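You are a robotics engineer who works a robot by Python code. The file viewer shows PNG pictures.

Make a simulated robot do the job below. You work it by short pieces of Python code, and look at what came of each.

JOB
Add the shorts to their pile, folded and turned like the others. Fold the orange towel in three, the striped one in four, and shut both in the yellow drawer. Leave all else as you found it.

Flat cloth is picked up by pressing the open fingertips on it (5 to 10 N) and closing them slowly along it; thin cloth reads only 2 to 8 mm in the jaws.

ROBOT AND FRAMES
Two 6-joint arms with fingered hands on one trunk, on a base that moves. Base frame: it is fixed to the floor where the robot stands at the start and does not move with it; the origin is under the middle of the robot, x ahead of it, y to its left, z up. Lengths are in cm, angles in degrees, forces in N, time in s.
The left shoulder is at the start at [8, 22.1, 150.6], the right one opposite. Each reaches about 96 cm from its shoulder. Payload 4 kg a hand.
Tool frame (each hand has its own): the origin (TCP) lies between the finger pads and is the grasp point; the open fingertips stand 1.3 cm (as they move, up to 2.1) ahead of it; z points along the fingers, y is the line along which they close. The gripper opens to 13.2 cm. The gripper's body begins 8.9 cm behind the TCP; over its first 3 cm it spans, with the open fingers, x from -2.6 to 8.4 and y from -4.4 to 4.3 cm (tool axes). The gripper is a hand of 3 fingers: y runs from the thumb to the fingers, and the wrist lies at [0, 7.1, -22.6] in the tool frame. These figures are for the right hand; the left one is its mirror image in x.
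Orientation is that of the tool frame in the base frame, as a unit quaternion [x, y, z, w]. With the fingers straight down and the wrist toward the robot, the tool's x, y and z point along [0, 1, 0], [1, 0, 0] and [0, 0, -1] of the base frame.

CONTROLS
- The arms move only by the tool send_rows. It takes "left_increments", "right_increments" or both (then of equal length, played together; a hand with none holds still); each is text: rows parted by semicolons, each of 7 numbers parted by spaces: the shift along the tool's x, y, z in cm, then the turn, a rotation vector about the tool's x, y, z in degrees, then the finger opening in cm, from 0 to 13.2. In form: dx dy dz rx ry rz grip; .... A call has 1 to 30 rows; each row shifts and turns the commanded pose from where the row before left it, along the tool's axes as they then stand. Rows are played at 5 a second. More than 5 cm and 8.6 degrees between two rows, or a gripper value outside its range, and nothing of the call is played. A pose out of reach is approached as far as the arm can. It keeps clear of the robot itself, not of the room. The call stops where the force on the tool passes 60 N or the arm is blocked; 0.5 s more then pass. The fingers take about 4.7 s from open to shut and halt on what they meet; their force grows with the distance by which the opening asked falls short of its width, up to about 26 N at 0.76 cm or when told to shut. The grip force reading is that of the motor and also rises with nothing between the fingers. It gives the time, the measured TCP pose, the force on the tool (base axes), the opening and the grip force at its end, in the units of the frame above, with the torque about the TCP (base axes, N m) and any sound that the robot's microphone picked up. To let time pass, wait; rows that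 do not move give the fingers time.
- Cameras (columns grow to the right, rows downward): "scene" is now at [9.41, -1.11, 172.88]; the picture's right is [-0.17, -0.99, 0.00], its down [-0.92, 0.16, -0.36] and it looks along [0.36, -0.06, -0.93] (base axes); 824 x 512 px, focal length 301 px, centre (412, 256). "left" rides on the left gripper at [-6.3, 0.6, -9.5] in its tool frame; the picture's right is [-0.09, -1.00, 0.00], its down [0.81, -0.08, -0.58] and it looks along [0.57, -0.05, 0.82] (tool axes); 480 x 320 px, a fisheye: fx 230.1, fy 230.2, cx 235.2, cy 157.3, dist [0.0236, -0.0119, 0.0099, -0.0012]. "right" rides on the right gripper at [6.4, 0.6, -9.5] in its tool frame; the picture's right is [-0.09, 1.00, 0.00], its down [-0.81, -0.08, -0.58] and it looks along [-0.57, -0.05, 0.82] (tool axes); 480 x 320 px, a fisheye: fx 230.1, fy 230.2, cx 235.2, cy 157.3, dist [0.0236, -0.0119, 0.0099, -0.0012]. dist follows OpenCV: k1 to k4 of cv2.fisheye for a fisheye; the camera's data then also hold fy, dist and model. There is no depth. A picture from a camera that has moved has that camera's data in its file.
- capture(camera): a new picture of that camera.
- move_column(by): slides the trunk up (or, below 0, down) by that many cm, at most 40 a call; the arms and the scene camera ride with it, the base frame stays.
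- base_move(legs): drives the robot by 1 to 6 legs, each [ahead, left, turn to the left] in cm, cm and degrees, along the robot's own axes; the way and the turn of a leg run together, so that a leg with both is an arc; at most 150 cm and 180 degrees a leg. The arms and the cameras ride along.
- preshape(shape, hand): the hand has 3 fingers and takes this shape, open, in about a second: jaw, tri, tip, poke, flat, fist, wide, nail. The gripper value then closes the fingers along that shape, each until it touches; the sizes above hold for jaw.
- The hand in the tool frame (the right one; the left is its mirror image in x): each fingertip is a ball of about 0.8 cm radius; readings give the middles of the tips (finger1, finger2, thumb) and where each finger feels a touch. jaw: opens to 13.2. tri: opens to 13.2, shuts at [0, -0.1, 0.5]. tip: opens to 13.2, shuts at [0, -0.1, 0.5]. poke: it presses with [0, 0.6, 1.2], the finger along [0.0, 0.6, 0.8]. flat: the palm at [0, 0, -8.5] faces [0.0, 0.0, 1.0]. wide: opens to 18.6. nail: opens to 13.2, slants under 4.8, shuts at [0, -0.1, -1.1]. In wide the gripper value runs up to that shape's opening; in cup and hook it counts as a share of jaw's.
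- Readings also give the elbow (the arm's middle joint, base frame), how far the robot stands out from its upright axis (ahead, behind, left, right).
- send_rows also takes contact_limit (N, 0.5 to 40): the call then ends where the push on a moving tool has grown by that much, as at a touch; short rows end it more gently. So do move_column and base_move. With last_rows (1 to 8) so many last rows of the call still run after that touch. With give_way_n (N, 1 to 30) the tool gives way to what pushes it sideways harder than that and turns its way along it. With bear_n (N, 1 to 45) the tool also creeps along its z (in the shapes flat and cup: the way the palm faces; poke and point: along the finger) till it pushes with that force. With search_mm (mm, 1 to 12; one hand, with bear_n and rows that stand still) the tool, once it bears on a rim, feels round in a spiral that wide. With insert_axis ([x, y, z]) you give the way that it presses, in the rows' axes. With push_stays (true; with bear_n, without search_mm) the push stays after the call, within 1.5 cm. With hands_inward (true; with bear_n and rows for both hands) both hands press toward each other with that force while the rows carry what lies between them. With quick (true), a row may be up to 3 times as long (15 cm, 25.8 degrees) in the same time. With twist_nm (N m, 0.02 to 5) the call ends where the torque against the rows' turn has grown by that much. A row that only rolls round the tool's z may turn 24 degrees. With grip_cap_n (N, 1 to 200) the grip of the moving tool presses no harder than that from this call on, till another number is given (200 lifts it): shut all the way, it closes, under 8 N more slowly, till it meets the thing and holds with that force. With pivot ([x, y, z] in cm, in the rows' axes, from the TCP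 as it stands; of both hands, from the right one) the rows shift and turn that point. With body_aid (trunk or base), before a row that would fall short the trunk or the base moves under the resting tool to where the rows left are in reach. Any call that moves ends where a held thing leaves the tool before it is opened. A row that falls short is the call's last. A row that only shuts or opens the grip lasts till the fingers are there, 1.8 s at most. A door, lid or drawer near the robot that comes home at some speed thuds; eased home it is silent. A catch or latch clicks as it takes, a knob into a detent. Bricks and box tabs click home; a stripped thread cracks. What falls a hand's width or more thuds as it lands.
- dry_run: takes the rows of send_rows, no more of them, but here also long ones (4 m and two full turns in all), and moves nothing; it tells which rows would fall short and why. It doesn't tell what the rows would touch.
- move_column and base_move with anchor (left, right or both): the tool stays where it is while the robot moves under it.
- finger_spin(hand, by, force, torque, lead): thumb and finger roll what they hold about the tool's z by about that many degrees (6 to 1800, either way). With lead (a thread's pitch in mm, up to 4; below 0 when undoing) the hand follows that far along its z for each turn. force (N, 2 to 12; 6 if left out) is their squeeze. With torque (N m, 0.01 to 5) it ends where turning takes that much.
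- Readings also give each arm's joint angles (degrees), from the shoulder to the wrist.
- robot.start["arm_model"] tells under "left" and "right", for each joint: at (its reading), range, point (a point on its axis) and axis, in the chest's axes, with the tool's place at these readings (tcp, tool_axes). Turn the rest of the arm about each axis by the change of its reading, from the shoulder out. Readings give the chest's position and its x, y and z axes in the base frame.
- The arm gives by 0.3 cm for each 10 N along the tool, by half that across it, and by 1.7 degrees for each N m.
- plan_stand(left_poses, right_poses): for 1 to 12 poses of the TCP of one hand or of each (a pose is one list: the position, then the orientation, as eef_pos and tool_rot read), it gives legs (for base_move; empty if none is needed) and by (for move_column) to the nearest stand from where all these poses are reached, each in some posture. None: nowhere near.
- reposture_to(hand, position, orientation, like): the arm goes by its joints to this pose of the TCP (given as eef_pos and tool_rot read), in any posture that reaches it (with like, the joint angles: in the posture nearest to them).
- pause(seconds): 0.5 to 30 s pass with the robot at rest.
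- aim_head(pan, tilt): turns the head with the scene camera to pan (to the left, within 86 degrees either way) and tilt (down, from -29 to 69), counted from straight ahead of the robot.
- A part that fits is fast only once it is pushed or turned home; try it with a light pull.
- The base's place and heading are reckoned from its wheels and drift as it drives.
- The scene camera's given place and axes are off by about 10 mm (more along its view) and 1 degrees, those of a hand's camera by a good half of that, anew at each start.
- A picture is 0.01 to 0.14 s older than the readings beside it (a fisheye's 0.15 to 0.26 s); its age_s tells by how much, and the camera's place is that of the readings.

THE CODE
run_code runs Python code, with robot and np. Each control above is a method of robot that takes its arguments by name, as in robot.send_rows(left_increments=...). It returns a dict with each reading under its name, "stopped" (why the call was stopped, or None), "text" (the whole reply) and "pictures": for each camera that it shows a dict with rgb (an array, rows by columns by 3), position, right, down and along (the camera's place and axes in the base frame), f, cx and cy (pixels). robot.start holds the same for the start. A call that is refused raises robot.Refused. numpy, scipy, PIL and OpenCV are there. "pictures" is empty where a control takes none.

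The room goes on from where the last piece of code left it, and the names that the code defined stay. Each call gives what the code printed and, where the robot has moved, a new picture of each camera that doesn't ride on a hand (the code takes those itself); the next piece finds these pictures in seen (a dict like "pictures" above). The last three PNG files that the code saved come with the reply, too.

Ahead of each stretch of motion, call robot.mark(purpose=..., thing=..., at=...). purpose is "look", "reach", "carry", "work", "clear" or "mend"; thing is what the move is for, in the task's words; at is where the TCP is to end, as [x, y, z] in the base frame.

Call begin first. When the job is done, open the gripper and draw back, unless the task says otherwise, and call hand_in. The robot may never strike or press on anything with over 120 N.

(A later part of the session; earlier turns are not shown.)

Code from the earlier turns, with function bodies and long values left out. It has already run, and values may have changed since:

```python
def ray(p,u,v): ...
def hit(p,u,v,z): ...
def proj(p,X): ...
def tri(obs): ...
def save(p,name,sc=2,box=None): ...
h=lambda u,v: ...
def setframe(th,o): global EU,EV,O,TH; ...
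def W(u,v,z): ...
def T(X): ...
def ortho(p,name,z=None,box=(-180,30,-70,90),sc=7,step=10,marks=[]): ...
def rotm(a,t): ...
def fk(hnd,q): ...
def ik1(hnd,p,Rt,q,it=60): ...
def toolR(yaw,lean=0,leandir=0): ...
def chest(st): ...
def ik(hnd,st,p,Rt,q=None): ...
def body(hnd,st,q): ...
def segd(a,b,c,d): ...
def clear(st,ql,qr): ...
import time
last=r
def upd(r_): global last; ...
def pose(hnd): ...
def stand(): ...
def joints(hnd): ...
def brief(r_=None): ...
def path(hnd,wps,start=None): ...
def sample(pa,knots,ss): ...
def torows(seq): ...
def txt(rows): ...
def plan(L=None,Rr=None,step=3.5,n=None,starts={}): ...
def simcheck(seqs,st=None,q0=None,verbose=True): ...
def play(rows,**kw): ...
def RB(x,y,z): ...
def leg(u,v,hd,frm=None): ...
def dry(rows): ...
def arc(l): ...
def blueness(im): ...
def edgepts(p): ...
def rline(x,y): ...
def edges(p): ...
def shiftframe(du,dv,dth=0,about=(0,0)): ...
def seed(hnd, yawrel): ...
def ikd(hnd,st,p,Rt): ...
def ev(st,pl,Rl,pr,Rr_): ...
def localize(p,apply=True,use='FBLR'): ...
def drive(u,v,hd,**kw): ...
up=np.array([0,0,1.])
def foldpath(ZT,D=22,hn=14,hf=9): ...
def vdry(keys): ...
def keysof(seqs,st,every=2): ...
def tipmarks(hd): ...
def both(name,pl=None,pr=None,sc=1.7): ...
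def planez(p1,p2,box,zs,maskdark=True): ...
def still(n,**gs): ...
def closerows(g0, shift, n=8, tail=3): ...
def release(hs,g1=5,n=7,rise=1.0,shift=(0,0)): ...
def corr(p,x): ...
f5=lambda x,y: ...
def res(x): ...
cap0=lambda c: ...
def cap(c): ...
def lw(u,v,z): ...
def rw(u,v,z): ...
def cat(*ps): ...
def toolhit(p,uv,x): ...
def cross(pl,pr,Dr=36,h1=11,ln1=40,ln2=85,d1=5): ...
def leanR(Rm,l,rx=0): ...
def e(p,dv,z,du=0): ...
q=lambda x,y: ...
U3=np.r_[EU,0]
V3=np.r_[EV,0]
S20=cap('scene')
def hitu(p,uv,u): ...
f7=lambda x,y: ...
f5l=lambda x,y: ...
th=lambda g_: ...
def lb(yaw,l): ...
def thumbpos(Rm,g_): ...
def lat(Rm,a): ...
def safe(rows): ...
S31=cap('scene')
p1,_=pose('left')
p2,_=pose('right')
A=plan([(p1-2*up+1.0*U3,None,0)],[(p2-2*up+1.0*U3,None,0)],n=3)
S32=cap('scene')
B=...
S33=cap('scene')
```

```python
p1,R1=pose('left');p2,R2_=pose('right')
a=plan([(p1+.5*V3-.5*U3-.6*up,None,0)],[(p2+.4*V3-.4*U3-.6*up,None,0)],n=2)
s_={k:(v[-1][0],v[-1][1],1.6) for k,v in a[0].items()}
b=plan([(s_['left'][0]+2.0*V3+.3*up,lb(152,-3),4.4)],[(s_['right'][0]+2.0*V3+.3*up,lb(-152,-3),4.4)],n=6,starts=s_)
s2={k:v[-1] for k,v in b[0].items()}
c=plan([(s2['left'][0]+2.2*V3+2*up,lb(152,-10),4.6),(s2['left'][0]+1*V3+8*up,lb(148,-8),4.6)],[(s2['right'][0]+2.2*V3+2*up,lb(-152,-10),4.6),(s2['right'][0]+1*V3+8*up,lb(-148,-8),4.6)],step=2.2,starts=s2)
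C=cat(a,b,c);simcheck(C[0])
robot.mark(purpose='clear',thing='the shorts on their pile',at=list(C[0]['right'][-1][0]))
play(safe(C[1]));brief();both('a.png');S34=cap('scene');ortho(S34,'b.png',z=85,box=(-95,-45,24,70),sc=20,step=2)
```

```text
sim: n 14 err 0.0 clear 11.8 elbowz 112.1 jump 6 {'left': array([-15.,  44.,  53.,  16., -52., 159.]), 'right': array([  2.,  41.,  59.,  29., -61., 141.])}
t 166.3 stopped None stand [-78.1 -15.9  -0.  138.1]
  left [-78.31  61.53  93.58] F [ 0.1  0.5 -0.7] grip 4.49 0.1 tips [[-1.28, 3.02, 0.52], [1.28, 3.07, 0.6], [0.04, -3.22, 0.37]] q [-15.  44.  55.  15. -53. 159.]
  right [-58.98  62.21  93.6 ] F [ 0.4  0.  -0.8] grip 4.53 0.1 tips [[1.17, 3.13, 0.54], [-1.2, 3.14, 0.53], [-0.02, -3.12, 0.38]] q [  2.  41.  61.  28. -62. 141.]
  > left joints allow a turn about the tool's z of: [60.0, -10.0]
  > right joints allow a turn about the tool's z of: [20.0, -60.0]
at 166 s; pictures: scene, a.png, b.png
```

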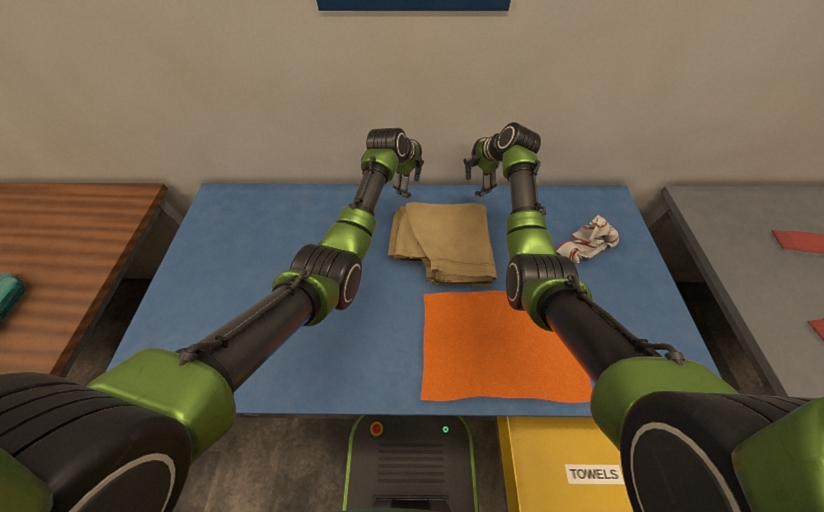

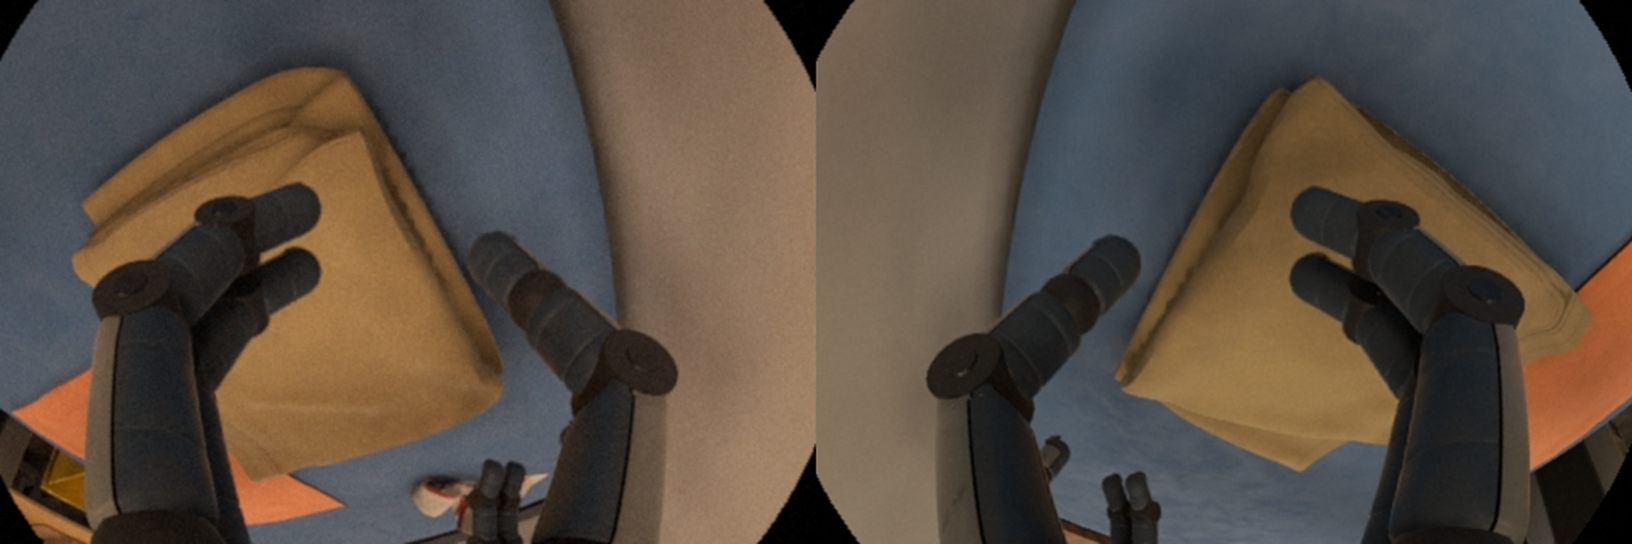

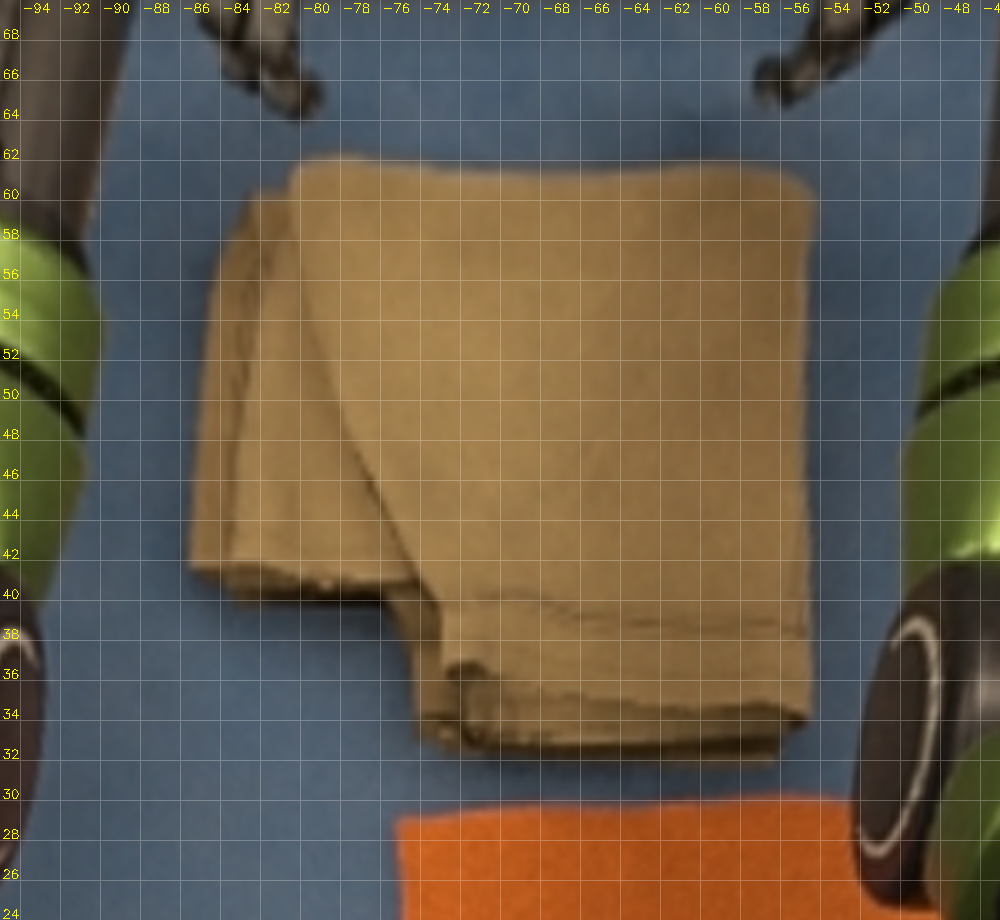

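```python
ortho(S20,'a.png',z=80.3,box=(-84,-26,-4,38),sc=20,step=2)
def flipposes(u,z,l,vf=26.5,vn=7):
    return (W(u,vf,z),toolR(0,l,-90)),(W(u,vn,z),toolR(180,l,-90))
def elbow_ok(st,hnd,q):
    e_=fk(hnd,q)[2][2]; return e_[:2].round(0)
def follow(st,keys,qs=None):
    out=[];ql=qr=None
    for i,(l,r_) in enumerate(keys):
        if i==0: ql,el=ikd('left',st,*l);qr,er=ikd('right',st,*r_)
        else: ql,el=ik('left',st,*l,ql);qr,er=ik('right',st,*r_,qr)
        out.append((el,er,clear(st,ql,qr),ql,qr))
    return out
keys=[flipposes(-35.5,81.5,0),flipposes(-39,87,18),flipposes(-48,90,38),flipposes(-57,87,56),flipposes(-60.5,83,70)]
t0=time.time()
for hd in(-20,-40,-60,-75):
  for u0 in(-78,-86,-94):
    for v0 in(-18,-28):
      for z in(136,146):
        st=(u0,v0,hd,z);o=follow(st,keys)
        e0=o[0][0]+o[0][1];em=max(x[0]+x[1] for x in o);cl=min(x[2] for x in o)
        if e0<.5: print(st,'err %.1f clear %.1f'%(em,cl),'end',o[-1][3].round(),o[-1][4].round(),elbow_ok(st,'left',o[-1][3]),elbow_ok(st,'right',o[-1][4]))
print(time.time()-t0)
```

```text
(-78, -18, -40, 136) err 13.8 clear -1.1 end [  25.   -7.   91.   70. -114.   -1.] [-84.   1.  82. -74. -91. 171.] [ 7. 22.] [  8. -18.]
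(-78, -18, -60, 136) err 20.8 clear -4.4 end [  60.  -13.   97.   65. -114.   -8.] [-93.   5.  77. -76. -80. 171.] [ 5. 18.] [  7. -15.]
(-78, -18, -60, 146) err 32.4 clear -1.0 end [  59.   -7.   73.   56. -114.  -26.] [-95.  30.  16. -84. -74. 171.] [ 7. 21.] [ 6. -0.]
(-78, -28, -60, 136) err 23.1 clear -6.2 end [  60.    2.   81.   65. -114.   -8.] [-87.  21.  55. -78. -72. 171.] [10. 27.] [ 9. -5.]
(-86, -18, -60, 136) err 11.1 clear 0.1 end [  43.  -11.   95.   70. -112.   -1.] [-83.  -1.  85. -76. -70. 171.] [ 5. 20.] [  8. -19.]
(-78, -18, -75, 146) err 38.3 clear -3.5 end [  87.   -7.   73.   46. -114.  -34.] [-102.   30.   16.  -89.  -68.  171.] [ 8. 21.] [ 3. -0.]
(-78, -28, -75, 146) err 29.3 clear -4.0 end [  84.    9.   54.   47. -114.  -34.] [-97.  35.  19. -92. -62. 171.] [ 9. 32.] [5. 2.]
(-86, -18, -75, 136) err 15.8 clear -3.7 end [  70.  -14.   97.   67. -114.   -6.] [-89.   2.  80. -76. -61. 171.] [ 6. 17.] [  8. -17.]
(-86, -18, -75, 146) err 24.0 clear 0.8 end [  70.   -8.   73.   58. -114.  -23.] [-91.  16.  42. -90. -60. 171.] [ 7. 21.] [ 7. -8.]
(-86, -28, -75, 136) err 19.5 clear -4.5 end [  72.    2.   82.   66. -114.   -6.] [-86.  20.  57. -80. -58. 171.] [ 9. 27.] [ 9. -6.]
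(-94, -18, -75, 136) err 8.4 clear 1.9 end [  55.  -11.   94.   71. -109.    1.] [-77.   0.  83. -76. -50. 171.] [ 6. 19.] [  9. -18.]
2.7069458961486816
at 166 s; pictures: a.png
```

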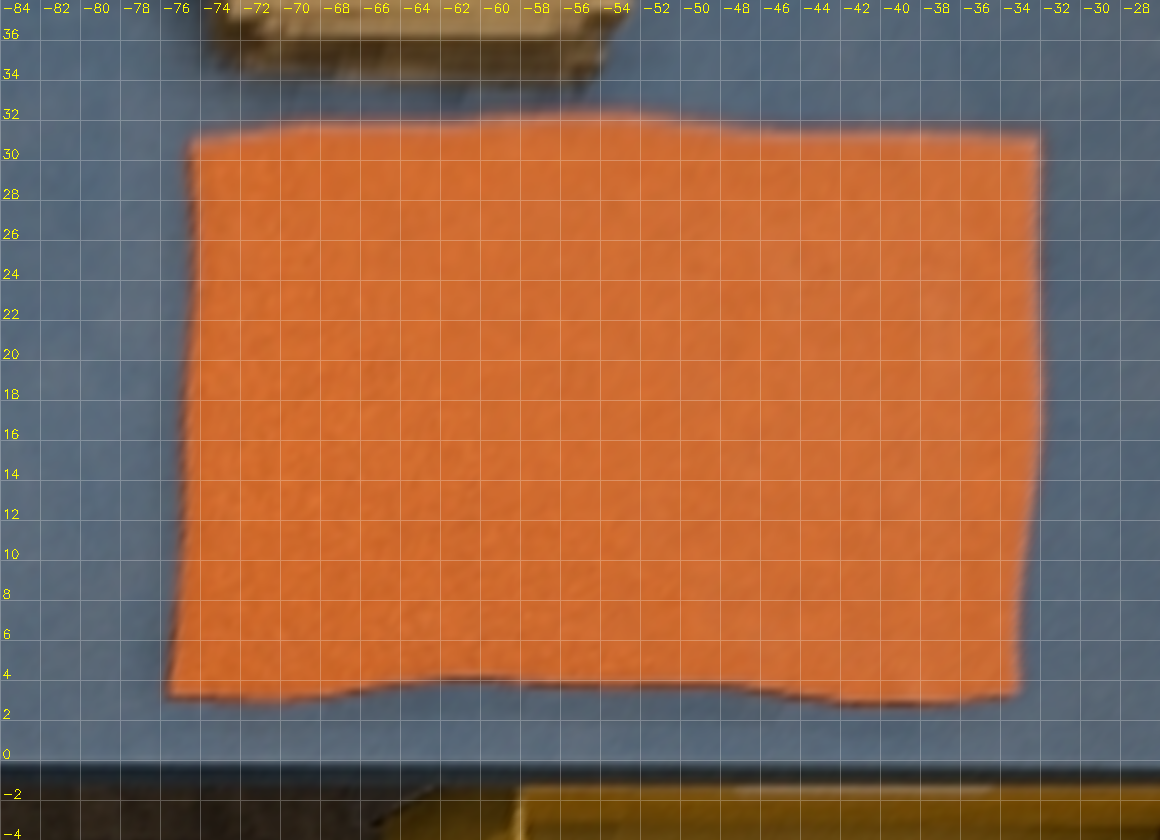

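```python
p=cap('scene'); S30=p
save(p,'s30.png',1.5)
ortho(p,'o30.png',z=80.2,box=(-160,10,-10,80),sc=8,step=10)
print(stand()); brief()
```

```text
(np.float64(-78.13429842648428), np.float64(-15.865744816076848), np.float64(-0.018722109117257663), np.float64(138.11))
t 166.3 stopped None stand [-78.1 -15.9  -0.  138.1]
  left [-78.31  61.53  93.58] F [ 0.1  0.5 -0.7] grip 4.49 0.1 tips [[-1.28, 3.02, 0.52], [1.28, 3.07, 0.6], [0.04, -3.22, 0.37]] q [-15.  44.  55.  15. -53. 159.]
  right [-58.98  62.21  93.6 ] F [ 0.4  0.  -0.8] grip 4.53 0.1 tips [[1.17, 3.13, 0.54], [-1.2, 3.14, 0.53], [-0.02, -3.12, 0.38]] q [  2.  41.  61.  28. -62. 141.]
  > left joints allow a turn about the tool's z of: [60.0, -10.0]
  > right joints allow a turn about the tool's z of: [20.0, -60.0]
at 166 s; pictures: s30.png, o30.png
```

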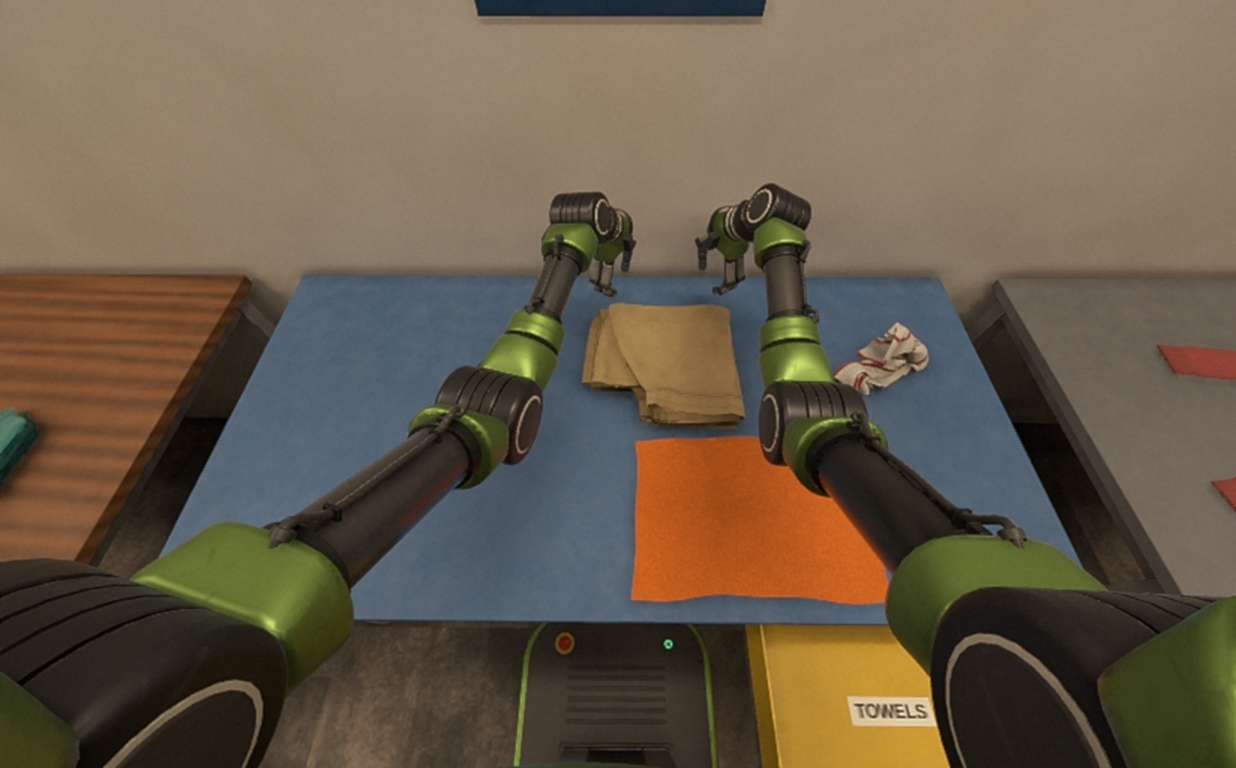

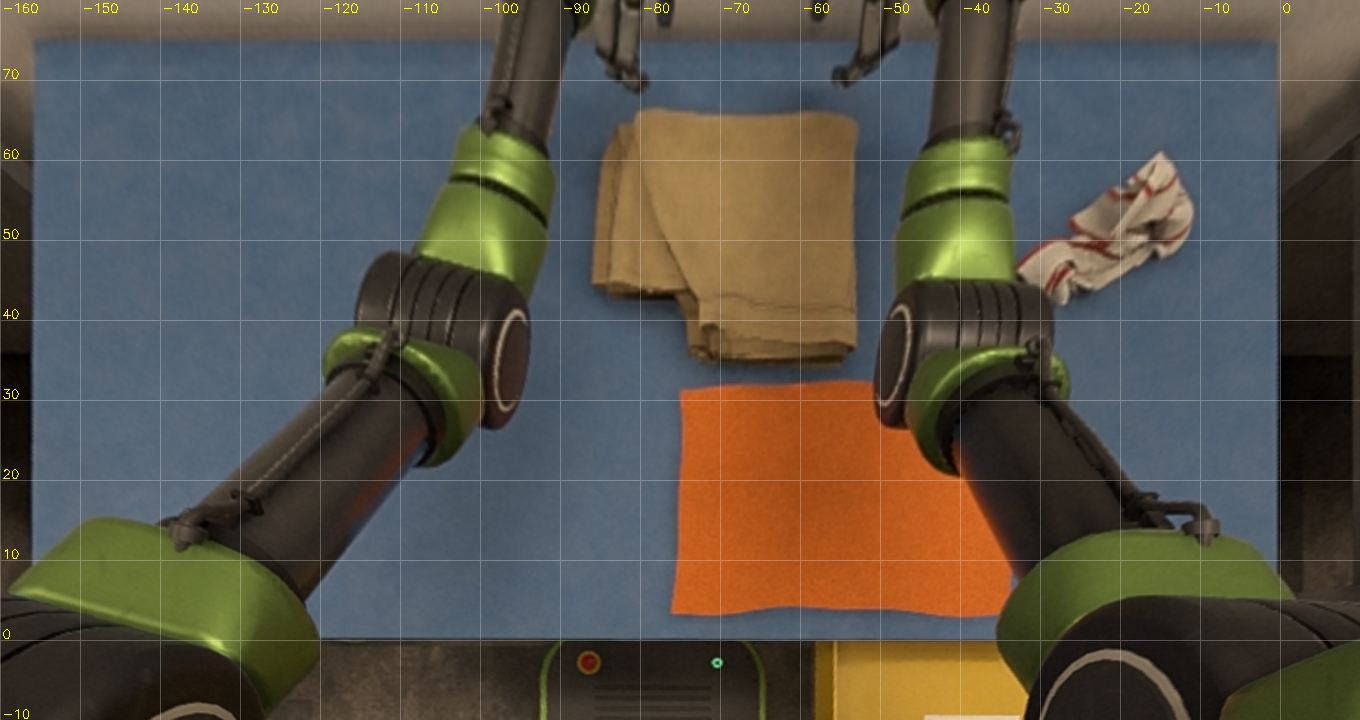

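```python
print(robot.start['arm_model']['right'])
ortho(S30,'o30b.png',z=80.3,box=(-85,-25,-5,40),sc=20,step=5)
ortho(S20,'o20b.png',z=80.3,box=(-85,-25,-5,40),sc=20,step=5)
```

```text
{'at': [3.82, 8.97, 0.0, 64.51, -2.66, -113.35, -4.04], 'range': [[-107.0, 107.0], [-66.0, 124.0], [0.0, 0.0], [2.0, 147.0], [-164.0, 164.0], [-115.0, 115.0], [-172.0, 172.0]], 'point': [[7.66, -22.03, 10.4], [7.69, -22.03, 0.04], [9.46, -22.15, -11.07], [17.34, -22.69, -36.39], [26.75, -23.32, -43.12], [49.01, -24.8, -49.68], [44.52, -24.81, -55.06]], 'axis': [[0.0021, -0.0003, -1.0], [-0.0667, -0.9978, 0.0002], [0.0, 0.0, 0.0], [-0.0667, -0.9978, 0.0002], [0.9572, -0.064, -0.2822], [-0.0535, -0.9976, 0.0448], [-0.6406, -0.0001, -0.7679]], 'slides': [False, False, False, False, False, False, False], 'tcp': [42.0, -24.8, -72.27], 'tool_axes': [[-0.0006, 1.0, 0.0004], [1.0, 0.0006, 0.0029], [0.0029, 0.0004, -1.0]]}
at 166 s; pictures: o30b.png, o20b.png
```

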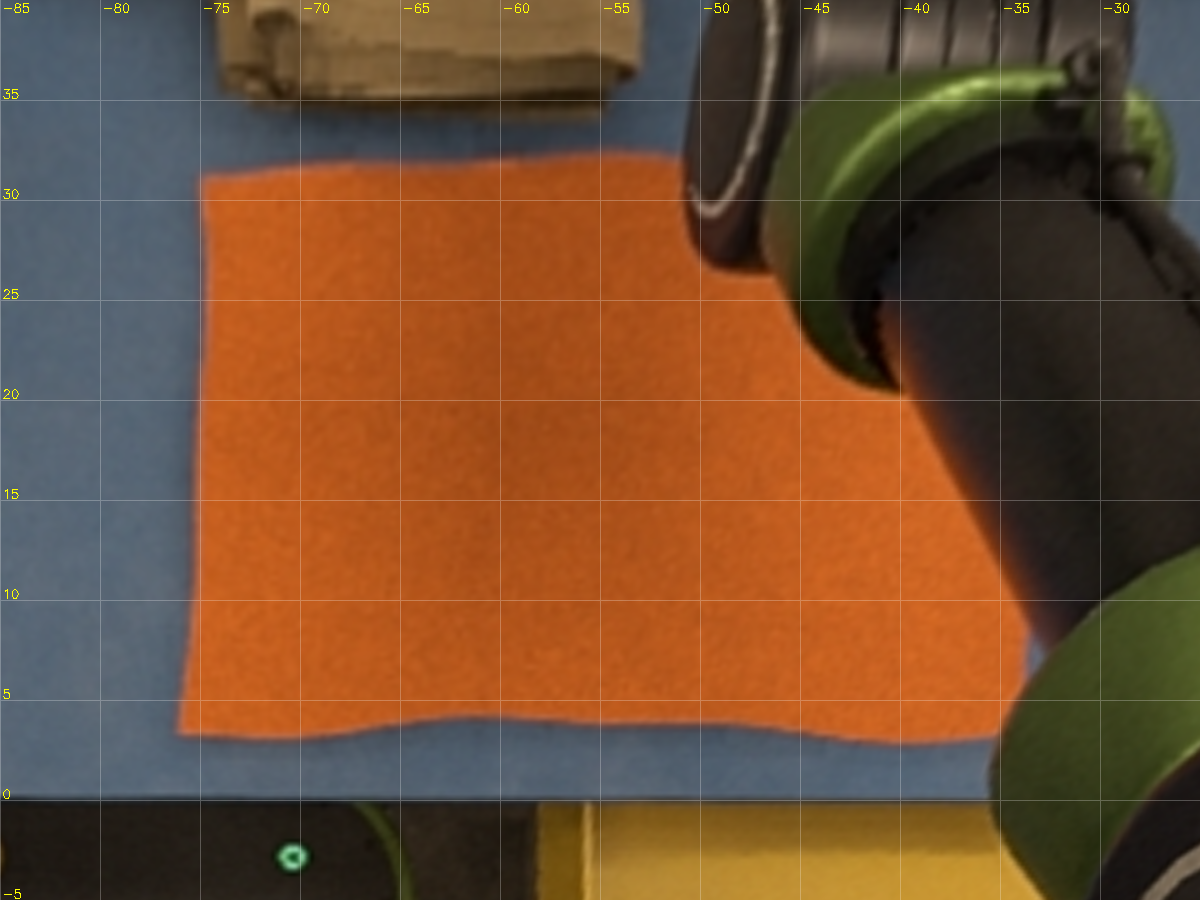

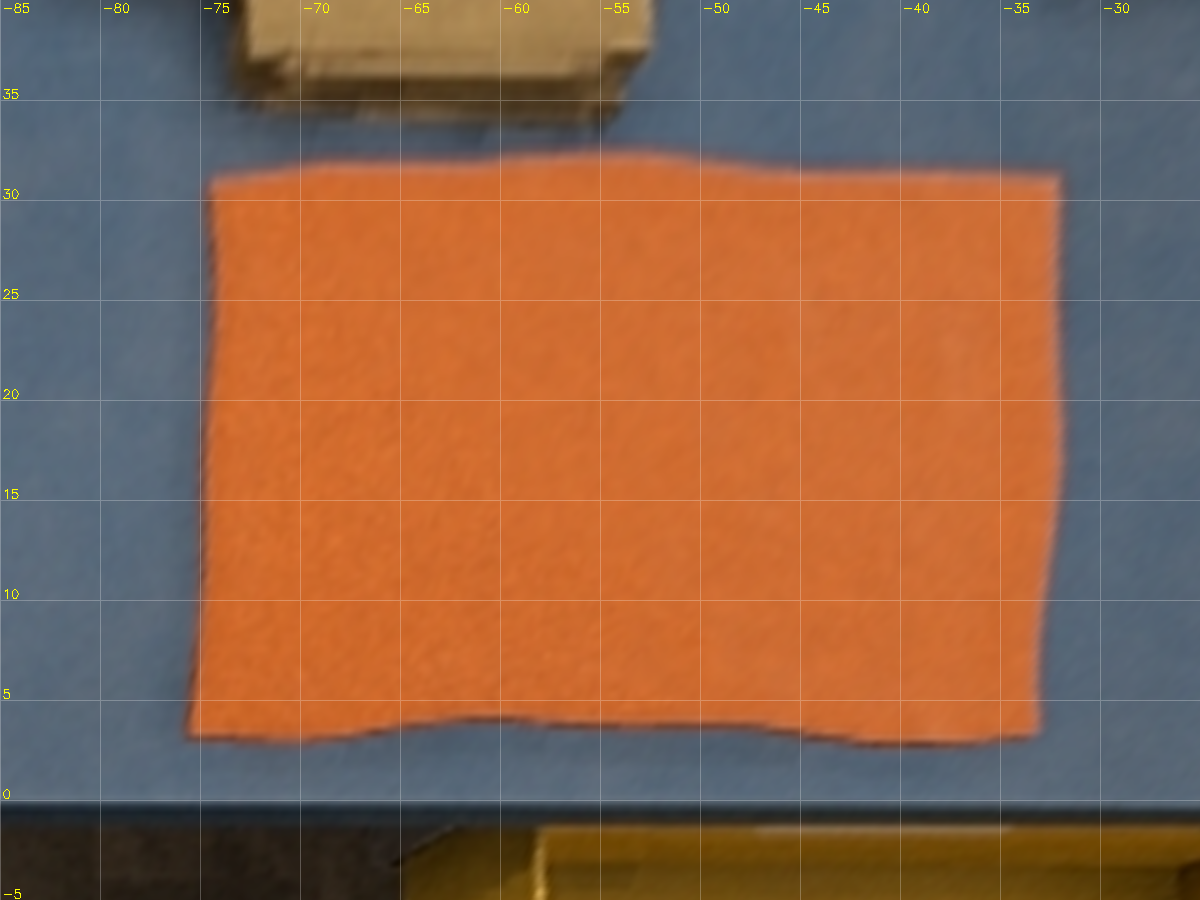

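```python
np.set_printoptions(linewidth=200,suppress=True,precision=1)
RL=toolR(90);RR=toolR(-90)
for name,(lv,rv) in (('Lfar',(29.3,6.7)),('Rfar',(6.7,29.3))):
  for st in [(-76,-16,0,138),(-76,-22,0,138),(-76,-28,0,138),(-80,-20,-20,138),(-82,-18,-30,138),(-76,-22,0,145),(-80,-20,-20,145)]:
    print(name,st)
    for z in (81.3,95,103,110):
        print('   ',z,ev(st,W(-61.5,lv,z),RL,W(-61.5,rv,z),RR))
```

```text
Lfar (-76, -16, 0, 138)
    81.3 [  0.    0.   10.3 102.8  82.9 130.  -73.4 -91.3]
    95 [   0.     3.9   11.1  104.    99.8  146.   -91.8 -110.7]
    103 [   0.     9.5    7.9  102.2  105.7  146.  -101.9 -114. ]
    110 [   0.    15.3    1.6  100.4  108.4  146.  -110.1 -114. ]
Lfar (-76, -22, 0, 138)
    81.3 [  0.    0.   10.3 102.8  71.  124.7 -72.4 -95.4]
    95 [   0.     0.4   10.1  101.5   88.9  144.4  -90.3 -114. ]
    103 [   0.     7.3    6.8  100.4   94.9  146.   -99.7 -114. ]
    110 [   0.    13.9    3.2  101.3   97.7  146.  -107.2 -114. ]
Lfar (-76, -28, 0, 138)
    81.3 [  0.    0.   10.3 101.1  55.1 117.9 -69.4 -97.8]
    95 [   0.     1.3    9.7  100.5   75.8  136.3  -87.6 -114. ]
    103 [   0.     8.5    7.2  100.6   82.1  144.   -96.4 -114. ]
    110 [   0.    13.5    3.5  102.6   85.1  146.  -103.4 -114. ]
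Lfar (-80, -20, -20, 138)
    81.3 [   0.     0.    10.3  101.    88.1  117.8  -73.3 -101.4]
    95 [   0.     3.4    8.8  100.4  104.7  136.2  -92.2 -114. ]
    103 [   0.    10.4    6.6  100.6  110.6  143.9 -102.7 -114. ]
    110 [   0.    14.7    3.7  102.8  113.4  146.  -111.3 -114. ]
Lfar (-82, -18, -30, 138)
    81.3 [   0.     0.    10.3  100.7   96.3  114.8  -73.  -104.7]
    95 [   0.     5.1    8.1  100.3  112.9  132.9  -92.8 -114. ]
    103 [   0.    11.6    6.3  100.9  118.9  140.2 -104.2 -114. ]
    110 [   0.    15.5    4.3  103.4  121.8  143.3 -113.8 -114. ]
Lfar (-76, -22, 0, 145)
    81.3 [  0.    0.   10.3 109.6  56.1 112.5 -61.9 -86.6]
    95 [   0.     0.    10.3  109.5   81.2  135.   -81.5 -104.3]
    103 [   0.     1.3    9.7  108.4   89.9  145.6  -91.5 -114. ]
    110 [   0.     7.3    6.8  107.4   94.9  146.   -99.7 -114. ]
Lfar (-80, -20, -20, 145)
    81.3 [  0.    0.   10.3 108.   75.6 106.  -63.2 -92.5]
    95 [   0.     0.    10.3  107.8   97.3  127.6  -82.6 -110.2]
    103 [   0.     4.2    8.5  107.4  105.6  137.3  -93.5 -114. ]
    110 [   0.    10.4    6.6  107.6  110.6  143.9 -102.7 -114. ]
Rfar (-76, -16, 0, 138)
    81.3 [  0.    0.    2.2 100.4 109.6 102.6 -66.5 -98.7]
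    95 [   0.     0.9    0.2  100.5  126.9  119.4  -89.3 -114. ]
    103 [   0.     6.6   -2.6  101.4  133.5  125.8 -103.6 -114. ]
    110 [   1.3   11.1   -3.7  103.4  136.8  128.8 -114.  -114. ]
Rfar (-76, -22, 0, 138)
    81.3 [  0.    0.    2.5 100.4 104.8  91.8 -69.4 -97.4]
    95 [   0.     0.    -0.1  100.8  121.7  108.4  -90.9 -113.7]
    103 [   0.     5.    -1.8  102.   128.   114.4 -104.  -114. ]
    110 [   0.7    9.1   -3.2  104.2  131.1  117.2 -114.  -114. ]
Rfar (-76, -28, 0, 138)
    81.3 [  0.    0.    3.2 100.8  98.4  78.9 -71.8 -94.9]
    95 [   0.     0.    -0.2  101.6  115.1   96.   -92.  -110.9]
    103 [   0.     3.    -0.5  103.   121.1  101.9 -103.8 -114. ]
    110 [   0.     6.7   -2.6  105.4  124.1  104.6 -113.8 -114. ]
Rfar (-80, -20, -20, 138)
    81.3 [  0.    0.    2.  100.4 111.4  78.7 -65.  -96.8]
    95 [   0.     0.    -1.4  100.4  128.9   95.9  -88.4 -112.7]
    103 [   0.     4.    -1.7  101.1  135.6  101.8 -103.3 -114. ]
    110 [   1.5    7.7   -4.6  103.1  139.   104.5 -114.  -114. ]
Rfar (-82, -18, -30, 138)
    81.3 [  0.    0.    1.4 100.6 114.6  73.2 -62.9 -97.1]
    95 [   0.     0.    -2.3  100.3  132.5   90.9  -87.2 -113. ]
    103 [   0.3    4.    -2.1  100.8  139.4   96.8 -103.1 -114. ]
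    110 [   2.6    7.6   -5.2  102.6  143.1   99.5 -114.  -114. ]
Rfar (-76, -22, 0, 145)
    81.3 [  0.    0.    4.6 107.4  93.1  79.6 -58.8 -88.4]
    95 [   0.     0.     0.5  107.5  114.   101.   -79.8 -105.6]
    103 [   0.     0.5    0.   107.9  122.6  109.3  -92.5 -114. ]
    110 [   0.     5.    -1.8  109.   128.   114.4 -104.  -114. ]
Rfar (-80, -20, -20, 145)
    81.3 [  0.    0.    4.  107.4  99.7  65.3 -53.8 -87.4]
    95 [   0.     0.    -0.1  107.3  120.8   88.4  -76.1 -105. ]
    103 [   0.     0.    -1.4  107.4  129.9   96.8  -90.2 -113.8]
    110 [   0.     4.    -1.7  108.1  135.6  101.8 -103.3 -114. ]
at 166 s; pictures: none, as the robot has not moved
```

```python
print([l for l in last['text'].split('\n')]); print([k for k in last.keys()])
RLd=toolR(0);RRd=toolR(180)
for st in [(-76,-22,-90,134),(-76,-16,-90,134),(-78,-22,-90,134),(-74,-22,-90,134),(-78,-22,-80,134),(-78,-22,-100,134),(-76,-28,-90,134)]:
    print(st)
    for v,z in ((-23,91),(-38,77),(-25,64.3)):
        print('   ',v,z,ev(st,W(-24,v,z),RLd,W(-45.6,v,z),RRd))
```

```text
['time_s: 166.3', 'left_eef_pos: [86.59, 85.59, 93.58]', 'left_tool_rot: [0.78, -0.622, 0.041, -0.056]', 'left_contact_force: [0.4, 0.3, -0.7]', 'left_ft_torque: [-0.02, 0.04, -0.03]', 'left_grip_width: 4.49', 'left_finger_force: 0.1', 'left_shape: jaw', 'left_fingertips: [[-1.28, 3.02, 0.52], [1.28, 3.07, 0.6], [0.04, -3.22, 0.37]]', 'left_joint angles: [-15.3, 43.8, 0.0, 55.1, 15.3, -52.9, 159.0]', 'left_elbow: [46.5, 65.9, 113.7]', 'right_eef_pos: [100.73, 72.39, 93.6]', 'right_tool_rot: [0.991, -0.113, 0.008, -0.068]', 'right_contact_force: [0.3, -0.3, -0.8]', 'right_ft_torque: [0.09, 0.03, 0.02]', 'right_grip_width: 4.53', 'right_finger_force: 0.1', 'right_shape: jaw', 'right_fingertips: [[1.17, 3.13, 0.54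], [-1.2, 3.14, 0.53], [-0.02, -3.12, 0.38]]', 'right_joint angles: [2.2, 40.8, 0.0, 60.6, 28.2, -61.9, 141.2]', 'right_elbow: [72.9, 39.0, 112.2]', "left joints allow a turn about the tool's z of: [60.0, -10.0]", "right joints allow a turn about the tool's z of: [20.0, -60.0]", 'trunk travel left (down, up): [-63.4, 20.6]', 'robot x, y, heading: [31.29, 30.5, 44.8]', 'stands out: [85.0, 29.0, 31.0, 30.0]', 'chest position: [31.94, 30.78, 138.11]', 'chest axes: [[0.7079, 0.7063, -0.0039], [-0.7063, 0.7079, 0.0005], [0.0031, 0.0023, 1.0]]', 'head pan, tilt: [0.0, 58.1]']
['stopped', 'text', 'time_s', 'left_eef_pos', 'left_tool_rot', 'left_contact_force', 'left_ft_torque', 'left_grip_width', 'left_finger_force', 'left_shape', 'left_fingertips', 'left_joint angles', 'left_elbow', 'right_eef_pos', 'right_tool_rot', 'right_contact_force', 'right_ft_torque', 'right_grip_width', 'right_finger_force', 'right_shape', 'right_fingertips', 'right_joint angles', 'right_elbow', "left joints allow a turn about the tool's z of", "right joints allow a turn about the tool's z of", 'trunk travel left (down, up)', 'robot x, y, heading', 'stands out', 'chest position', 'chest axes', 'head pan, tilt', 'pictures']
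(-76, -22, -90, 134)
    -23 91 [   0.     0.     6.5   96.5  101.3  136.8 -101.2 -100.3]
    -38 77 [  0.    0.    9.3  98.2  66.5 122.4 -70.3 -98.2]
    -25 64.3 [  0.    0.    9.3  97.   54.7  95.9 -63.7 -63.9]
(-76, -16, -90, 134)
    -23 91 [   0.     0.     8.5   96.8   96.2  140.4  -96.4 -105.7]
    -38 77 [   0.     0.     9.3   97.9   54.4  121.3  -63.7 -108.1]
    -25 64.3 [  0.    0.    9.3  97.5  45.7  98.3 -57.2 -71.6]
(-78, -22, -90, 134)
    -23 91 [   0.     0.     6.4   96.4   97.3  134.3 -100.5 -101.4]
    -38 77 [  0.    0.    9.3  97.6  61.4 120.2 -69.4 -98.9]
    -25 64.3 [  0.    0.    9.3  96.8  48.5  93.8 -62.6 -65.5]
(-74, -22, -90, 134)
    -23 91 [   0.     0.     6.7   96.7  105.1  139.1 -101.7  -98.9]
    -38 77 [  0.    0.    9.3  98.9  71.1 124.5 -71.  -97.5]
    -25 64.3 [  0.    0.    9.3  97.4  60.1  97.9 -64.3 -62. ]
(-78, -22, -80, 134)
    -23 91 [   0.     0.     6.4   96.8   88.   140.   -98.  -100.4]
    -38 77 [   0.     0.     9.3   98.7   46.6  124.   -65.2 -100.6]
    -25 64.3 [  0.    0.    9.3  97.5  26.9  98.4 -56.4 -64.3]
(-78, -22, -100, 134)
    -23 91 [   0.     0.     6.1   96.4  105.8  128.2 -103.  -102.2]
    -38 77 [  0.    0.    9.3  96.8  73.  115.4 -72.5 -98.4]
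    -25 64.3 [  0.    0.    9.3  96.4  61.1  88.5 -65.9 -66.9]
(-76, -28, -90, 134)
    -23 91 [   0.     0.     4.1   96.4  104.8  131.5 -105.9  -96.4]
    -38 77 [  0.    0.    9.3  98.   75.2 121.9 -75.9 -89. ]
    -25 64.3 [  0.    0.    9.3  96.6  60.3  91.9 -69.4 -58.2]
at 166 s; pictures: none, as the robot has not moved
```

```python
RL=toolR(90);RR=toolR(-90)
PLo=W(-61.3,28.8,84);PRo=W(-61.9,7.2,84)
seqs,rows=plan([(W(-70,42,94),toolR(115),4.6),(W(-62.5,30,90),toolR(93),4.6),(PLo,RL,4.6)],
               [(W(-52,36,95),toolR(-118),4.6),(W(-59.5,11,90),toolR(-93),4.6),(PRo,RR,4.6)],step=3.8)
w=simcheck(seqs); dry(rows)
for k in seqs: print(k,[tuple(np.round(T(s[0]),1)) for s in seqs[k][::2]])
```

```text
sim: n 18 err 0.9 clear 7.6 elbowz 100.5 jump 8 {'left': array([-41.,  17.,  85.,  30., -75., 130.]), 'right': array([  5., -36., 134.,  40., -99.,  92.])}
dry: every row is in reach
left [(np.float64(-78.3), np.float64(61.5), np.float64(93.6)), (np.float64(-76.9), np.float64(57.8), np.float64(93.8)), (np.float64(-74.6), np.float64(51.9), np.float64(93.9)), (np.float64(-72.4), np.float64(46.7), np.float64(94.0)), (np.float64(-70.1), np.float64(42.2), np.float64(94.0)), (np.float64(-67.8), np.float64(38.0), np.float64(93.7)), (np.float64(-65.5), np.float64(34.2), np.float64(92.7)), (np.float64(-63.5), np.float64(31.2), np.float64(91.2)), (np.float64(-61.9), np.float64(29.4), np.float64(88.2)), (np.float64(-61.3), np.float64(28.8), np.float64(84.0))]
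right [(np.float64(-59.0), np.float64(62.2), np.float64(93.6)), (np.float64(-56.8), np.float64(57.8), np.float64(94.2)), (np.float64(-54.1), np.float64(50.4), np.float64(94.8)), (np.float64(-52.5), np.float64(43.1), np.float64(95.0)), (np.float64(-52.0), np.float64(36.2), np.float64(95.0)), (np.float64(-52.9), np.float64(29.0), np.float64(94.6)), (np.float64(-55.1), np.float64(21.2), np.float64(93.4)), (np.float64(-57.9), np.float64(14.2), np.float64(91.4)), (np.float64(-60.5), np.float64(9.3), np.float64(88.2)), (np.float64(-61.9), np.float64(7.2), np.float64(84.0))]
at 166 s; pictures: scene
```

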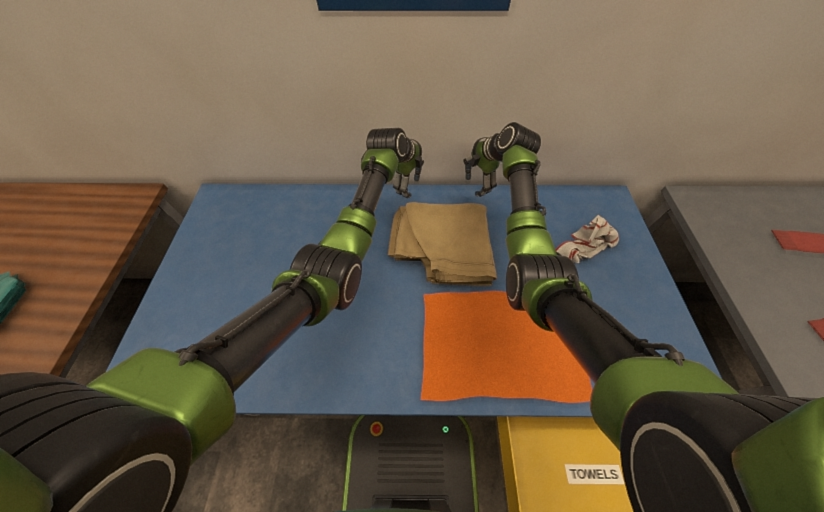

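```python
s2,r2=plan([(PLo-2.8*up,RL,4.6),(PLo+6*up,RL,4.6)],[(PRo-2.8*up,RR,4.6),(PRo+6*up,RR,4.6)],starts={k:seqs[k][-1] for k in seqs})
safe(cat((seqs,rows),(s2,r2))[1])
robot.mark(purpose='reach',thing='orange towel',at=list(map(float,PLo-2.7*up)))
r=play(rows); brief()
pl=cap('left');pr=cap('right');both('h.png',pl,pr)
a=ortho(pl,'ol.png',z=80.3,box=(-80,-40,15,40),sc=16,step=5,marks=tipmarks('left'))
b=ortho(pr,'or.png',z=80.3,box=(-80,-40,-3,22),sc=16,step=5,marks=tipmarks('right'))
```

```text
t 170.4 stopped None stand [-78.1 -16.2  -0.  138.1]
  left [-61.3  28.8  84. ] F [-0.1 -0.4  0.5] grip 4.49 0.0 tips [[-1.28, 3.02, 0.52], [1.28, 3.07, 0.6], [0.04, -3.22, 0.37]] q [-41.  17.  85.  30. -75. 130.]
  right [-61.7   7.2  83.9] F [ 0.2  0.1 -0.1] grip 4.53 0.0 tips [[1.17, 3.13, 0.54], [-1.2, 3.14, 0.53], [-0.02, -3.12, 0.38]] q [  5. -36. 134.  40. -99.  92.]
  > left joints allow a turn about the tool's z of: [70.0, -30.0]
  > right joints allow a turn about the tool's z of: [60.0, -20.0]
at 170 s; pictures: scene, h.png, ol.png, or.png
```

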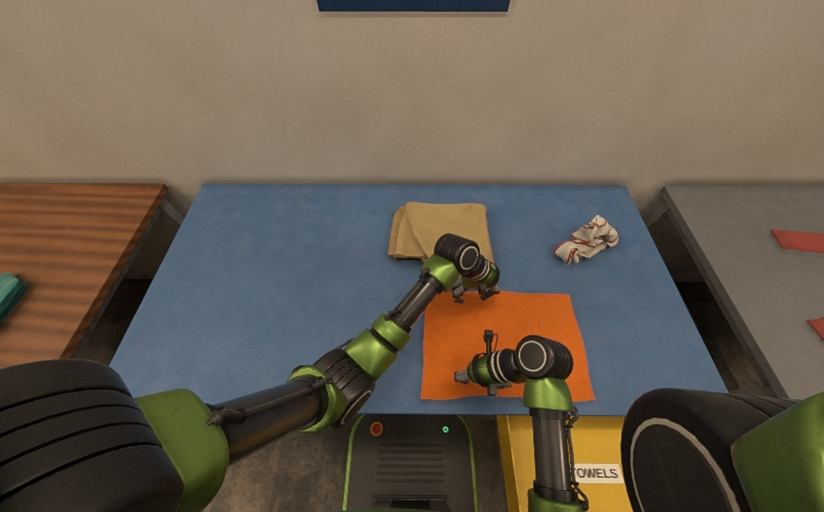

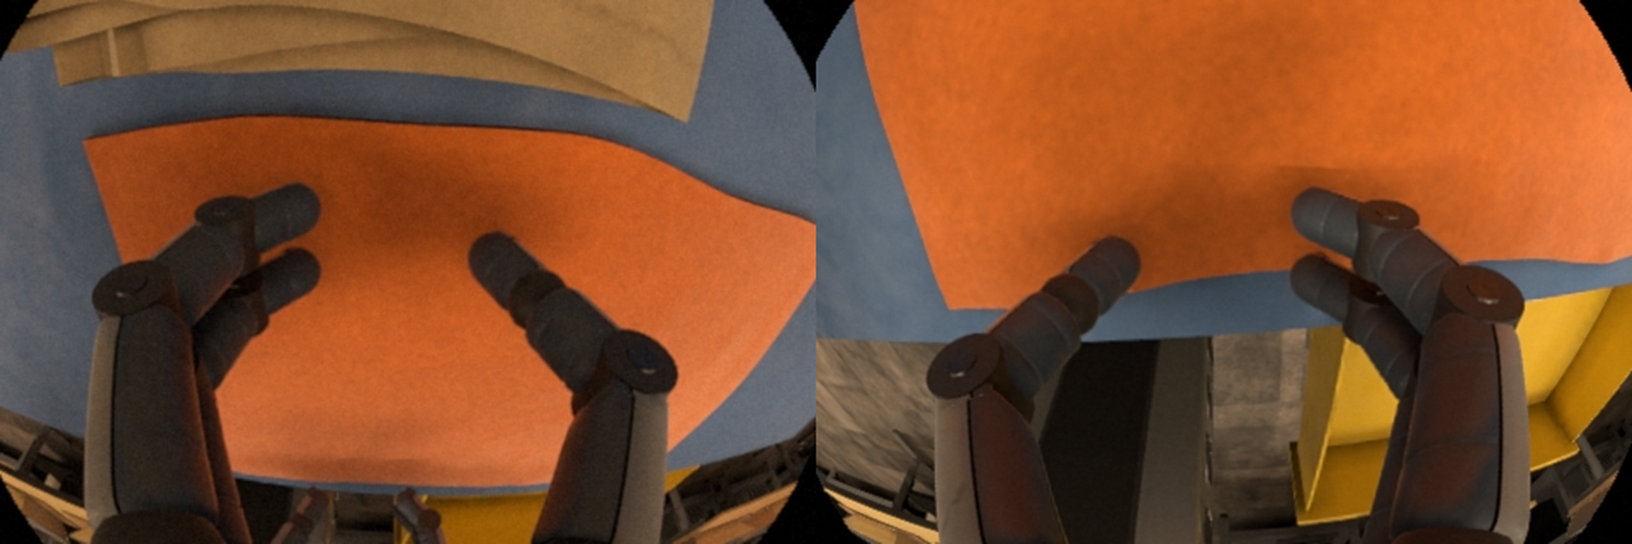

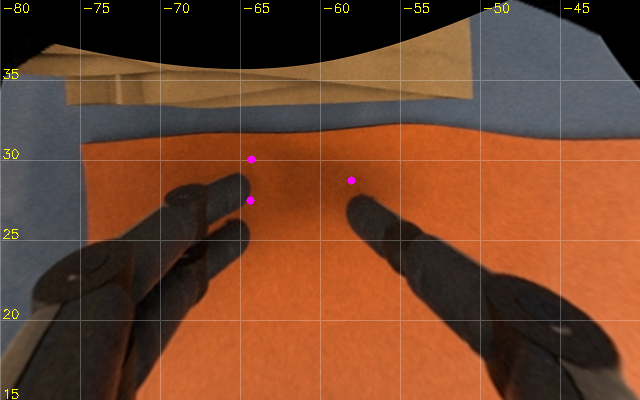

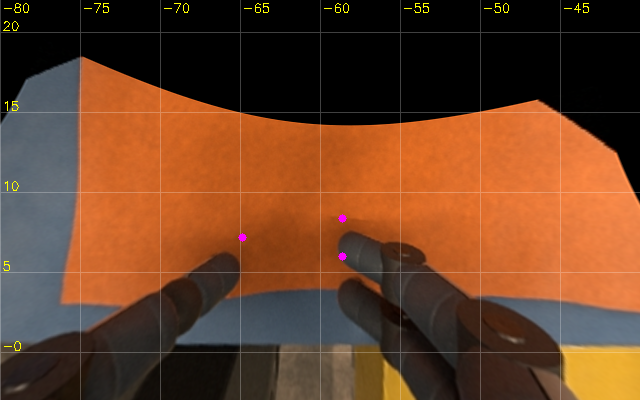

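```python
robot.mark(purpose='work',thing='orange towel',at=list(map(float,W(-61.3,28.9,81.3))))
seqs,rows=plan([(W(-61.2,28.9,81.7),RL,4.6)],[(W(-62.0,7.0,81.7),RR,4.6)],n=3)
r=play(safe(rows))
r=play(still(4,left=4.6,right=4.6),bear_n=6); brief()
cr=closerows(4.6,0,n=8,tail=3)
r=play({'left':cr,'right':cr},bear_n=6); brief()
both('h.png')
```

```text
t 172.8 stopped None stand [-78.1 -16.3  -0.  138.1]
  left [-61.1  28.9  81.7] F [-0.7 -0.6  5.7] grip 4.55 0.0 tips [[-1.25, 3.12, 0.45], [1.15, 3.1, 0.47], [0.04, -3.22, 0.37]] q [-41.  17.  81.  31. -72. 128.]
  right [-62.1   7.   81.7] F [ 2.  -0.1  6.3] grip 4.55 0.0 tips [[1.21, 3.15, 0.6], [-1.2, 3.14, 0.53], [-0.02, -3.2, 0.34]] q [  4. -36. 130.  40. -96.  89.]
  > left joints allow a turn about the tool's z of: [80.0, -30.0]
  > right joints allow a turn about the tool's z of: [60.0, -30.0]
t 177.8 stopped None stand [-78.1 -16.4  -0.  138.1]
  left [-61.2  28.9  81.5] F [-0.8 -1.8  5.7] grip 1.29 26.0 tips [[-1.21, 0.97, 0.26], [1.2, 0.93, 0.27], [-0.05, -0.92, 0.14]] q [-41.  17.  81.  31. -71. 127.]
  right [-62.    7.   81.4] F [1.6 0.4 5.6] grip 1.2 25.9 tips [[1.22, 0.9, 0.32], [-1.2, 0.81, 0.21], [0.07, -0.86, 0.02]] q [  5. -36. 130.  40. -96.  89.]
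  > left joints allow a turn about the tool's z of: [90.0, -30.0]
  > right joints allow a turn about the tool's z of: [60.0, -30.0]
at 178 s; pictures: scene, h.png
```

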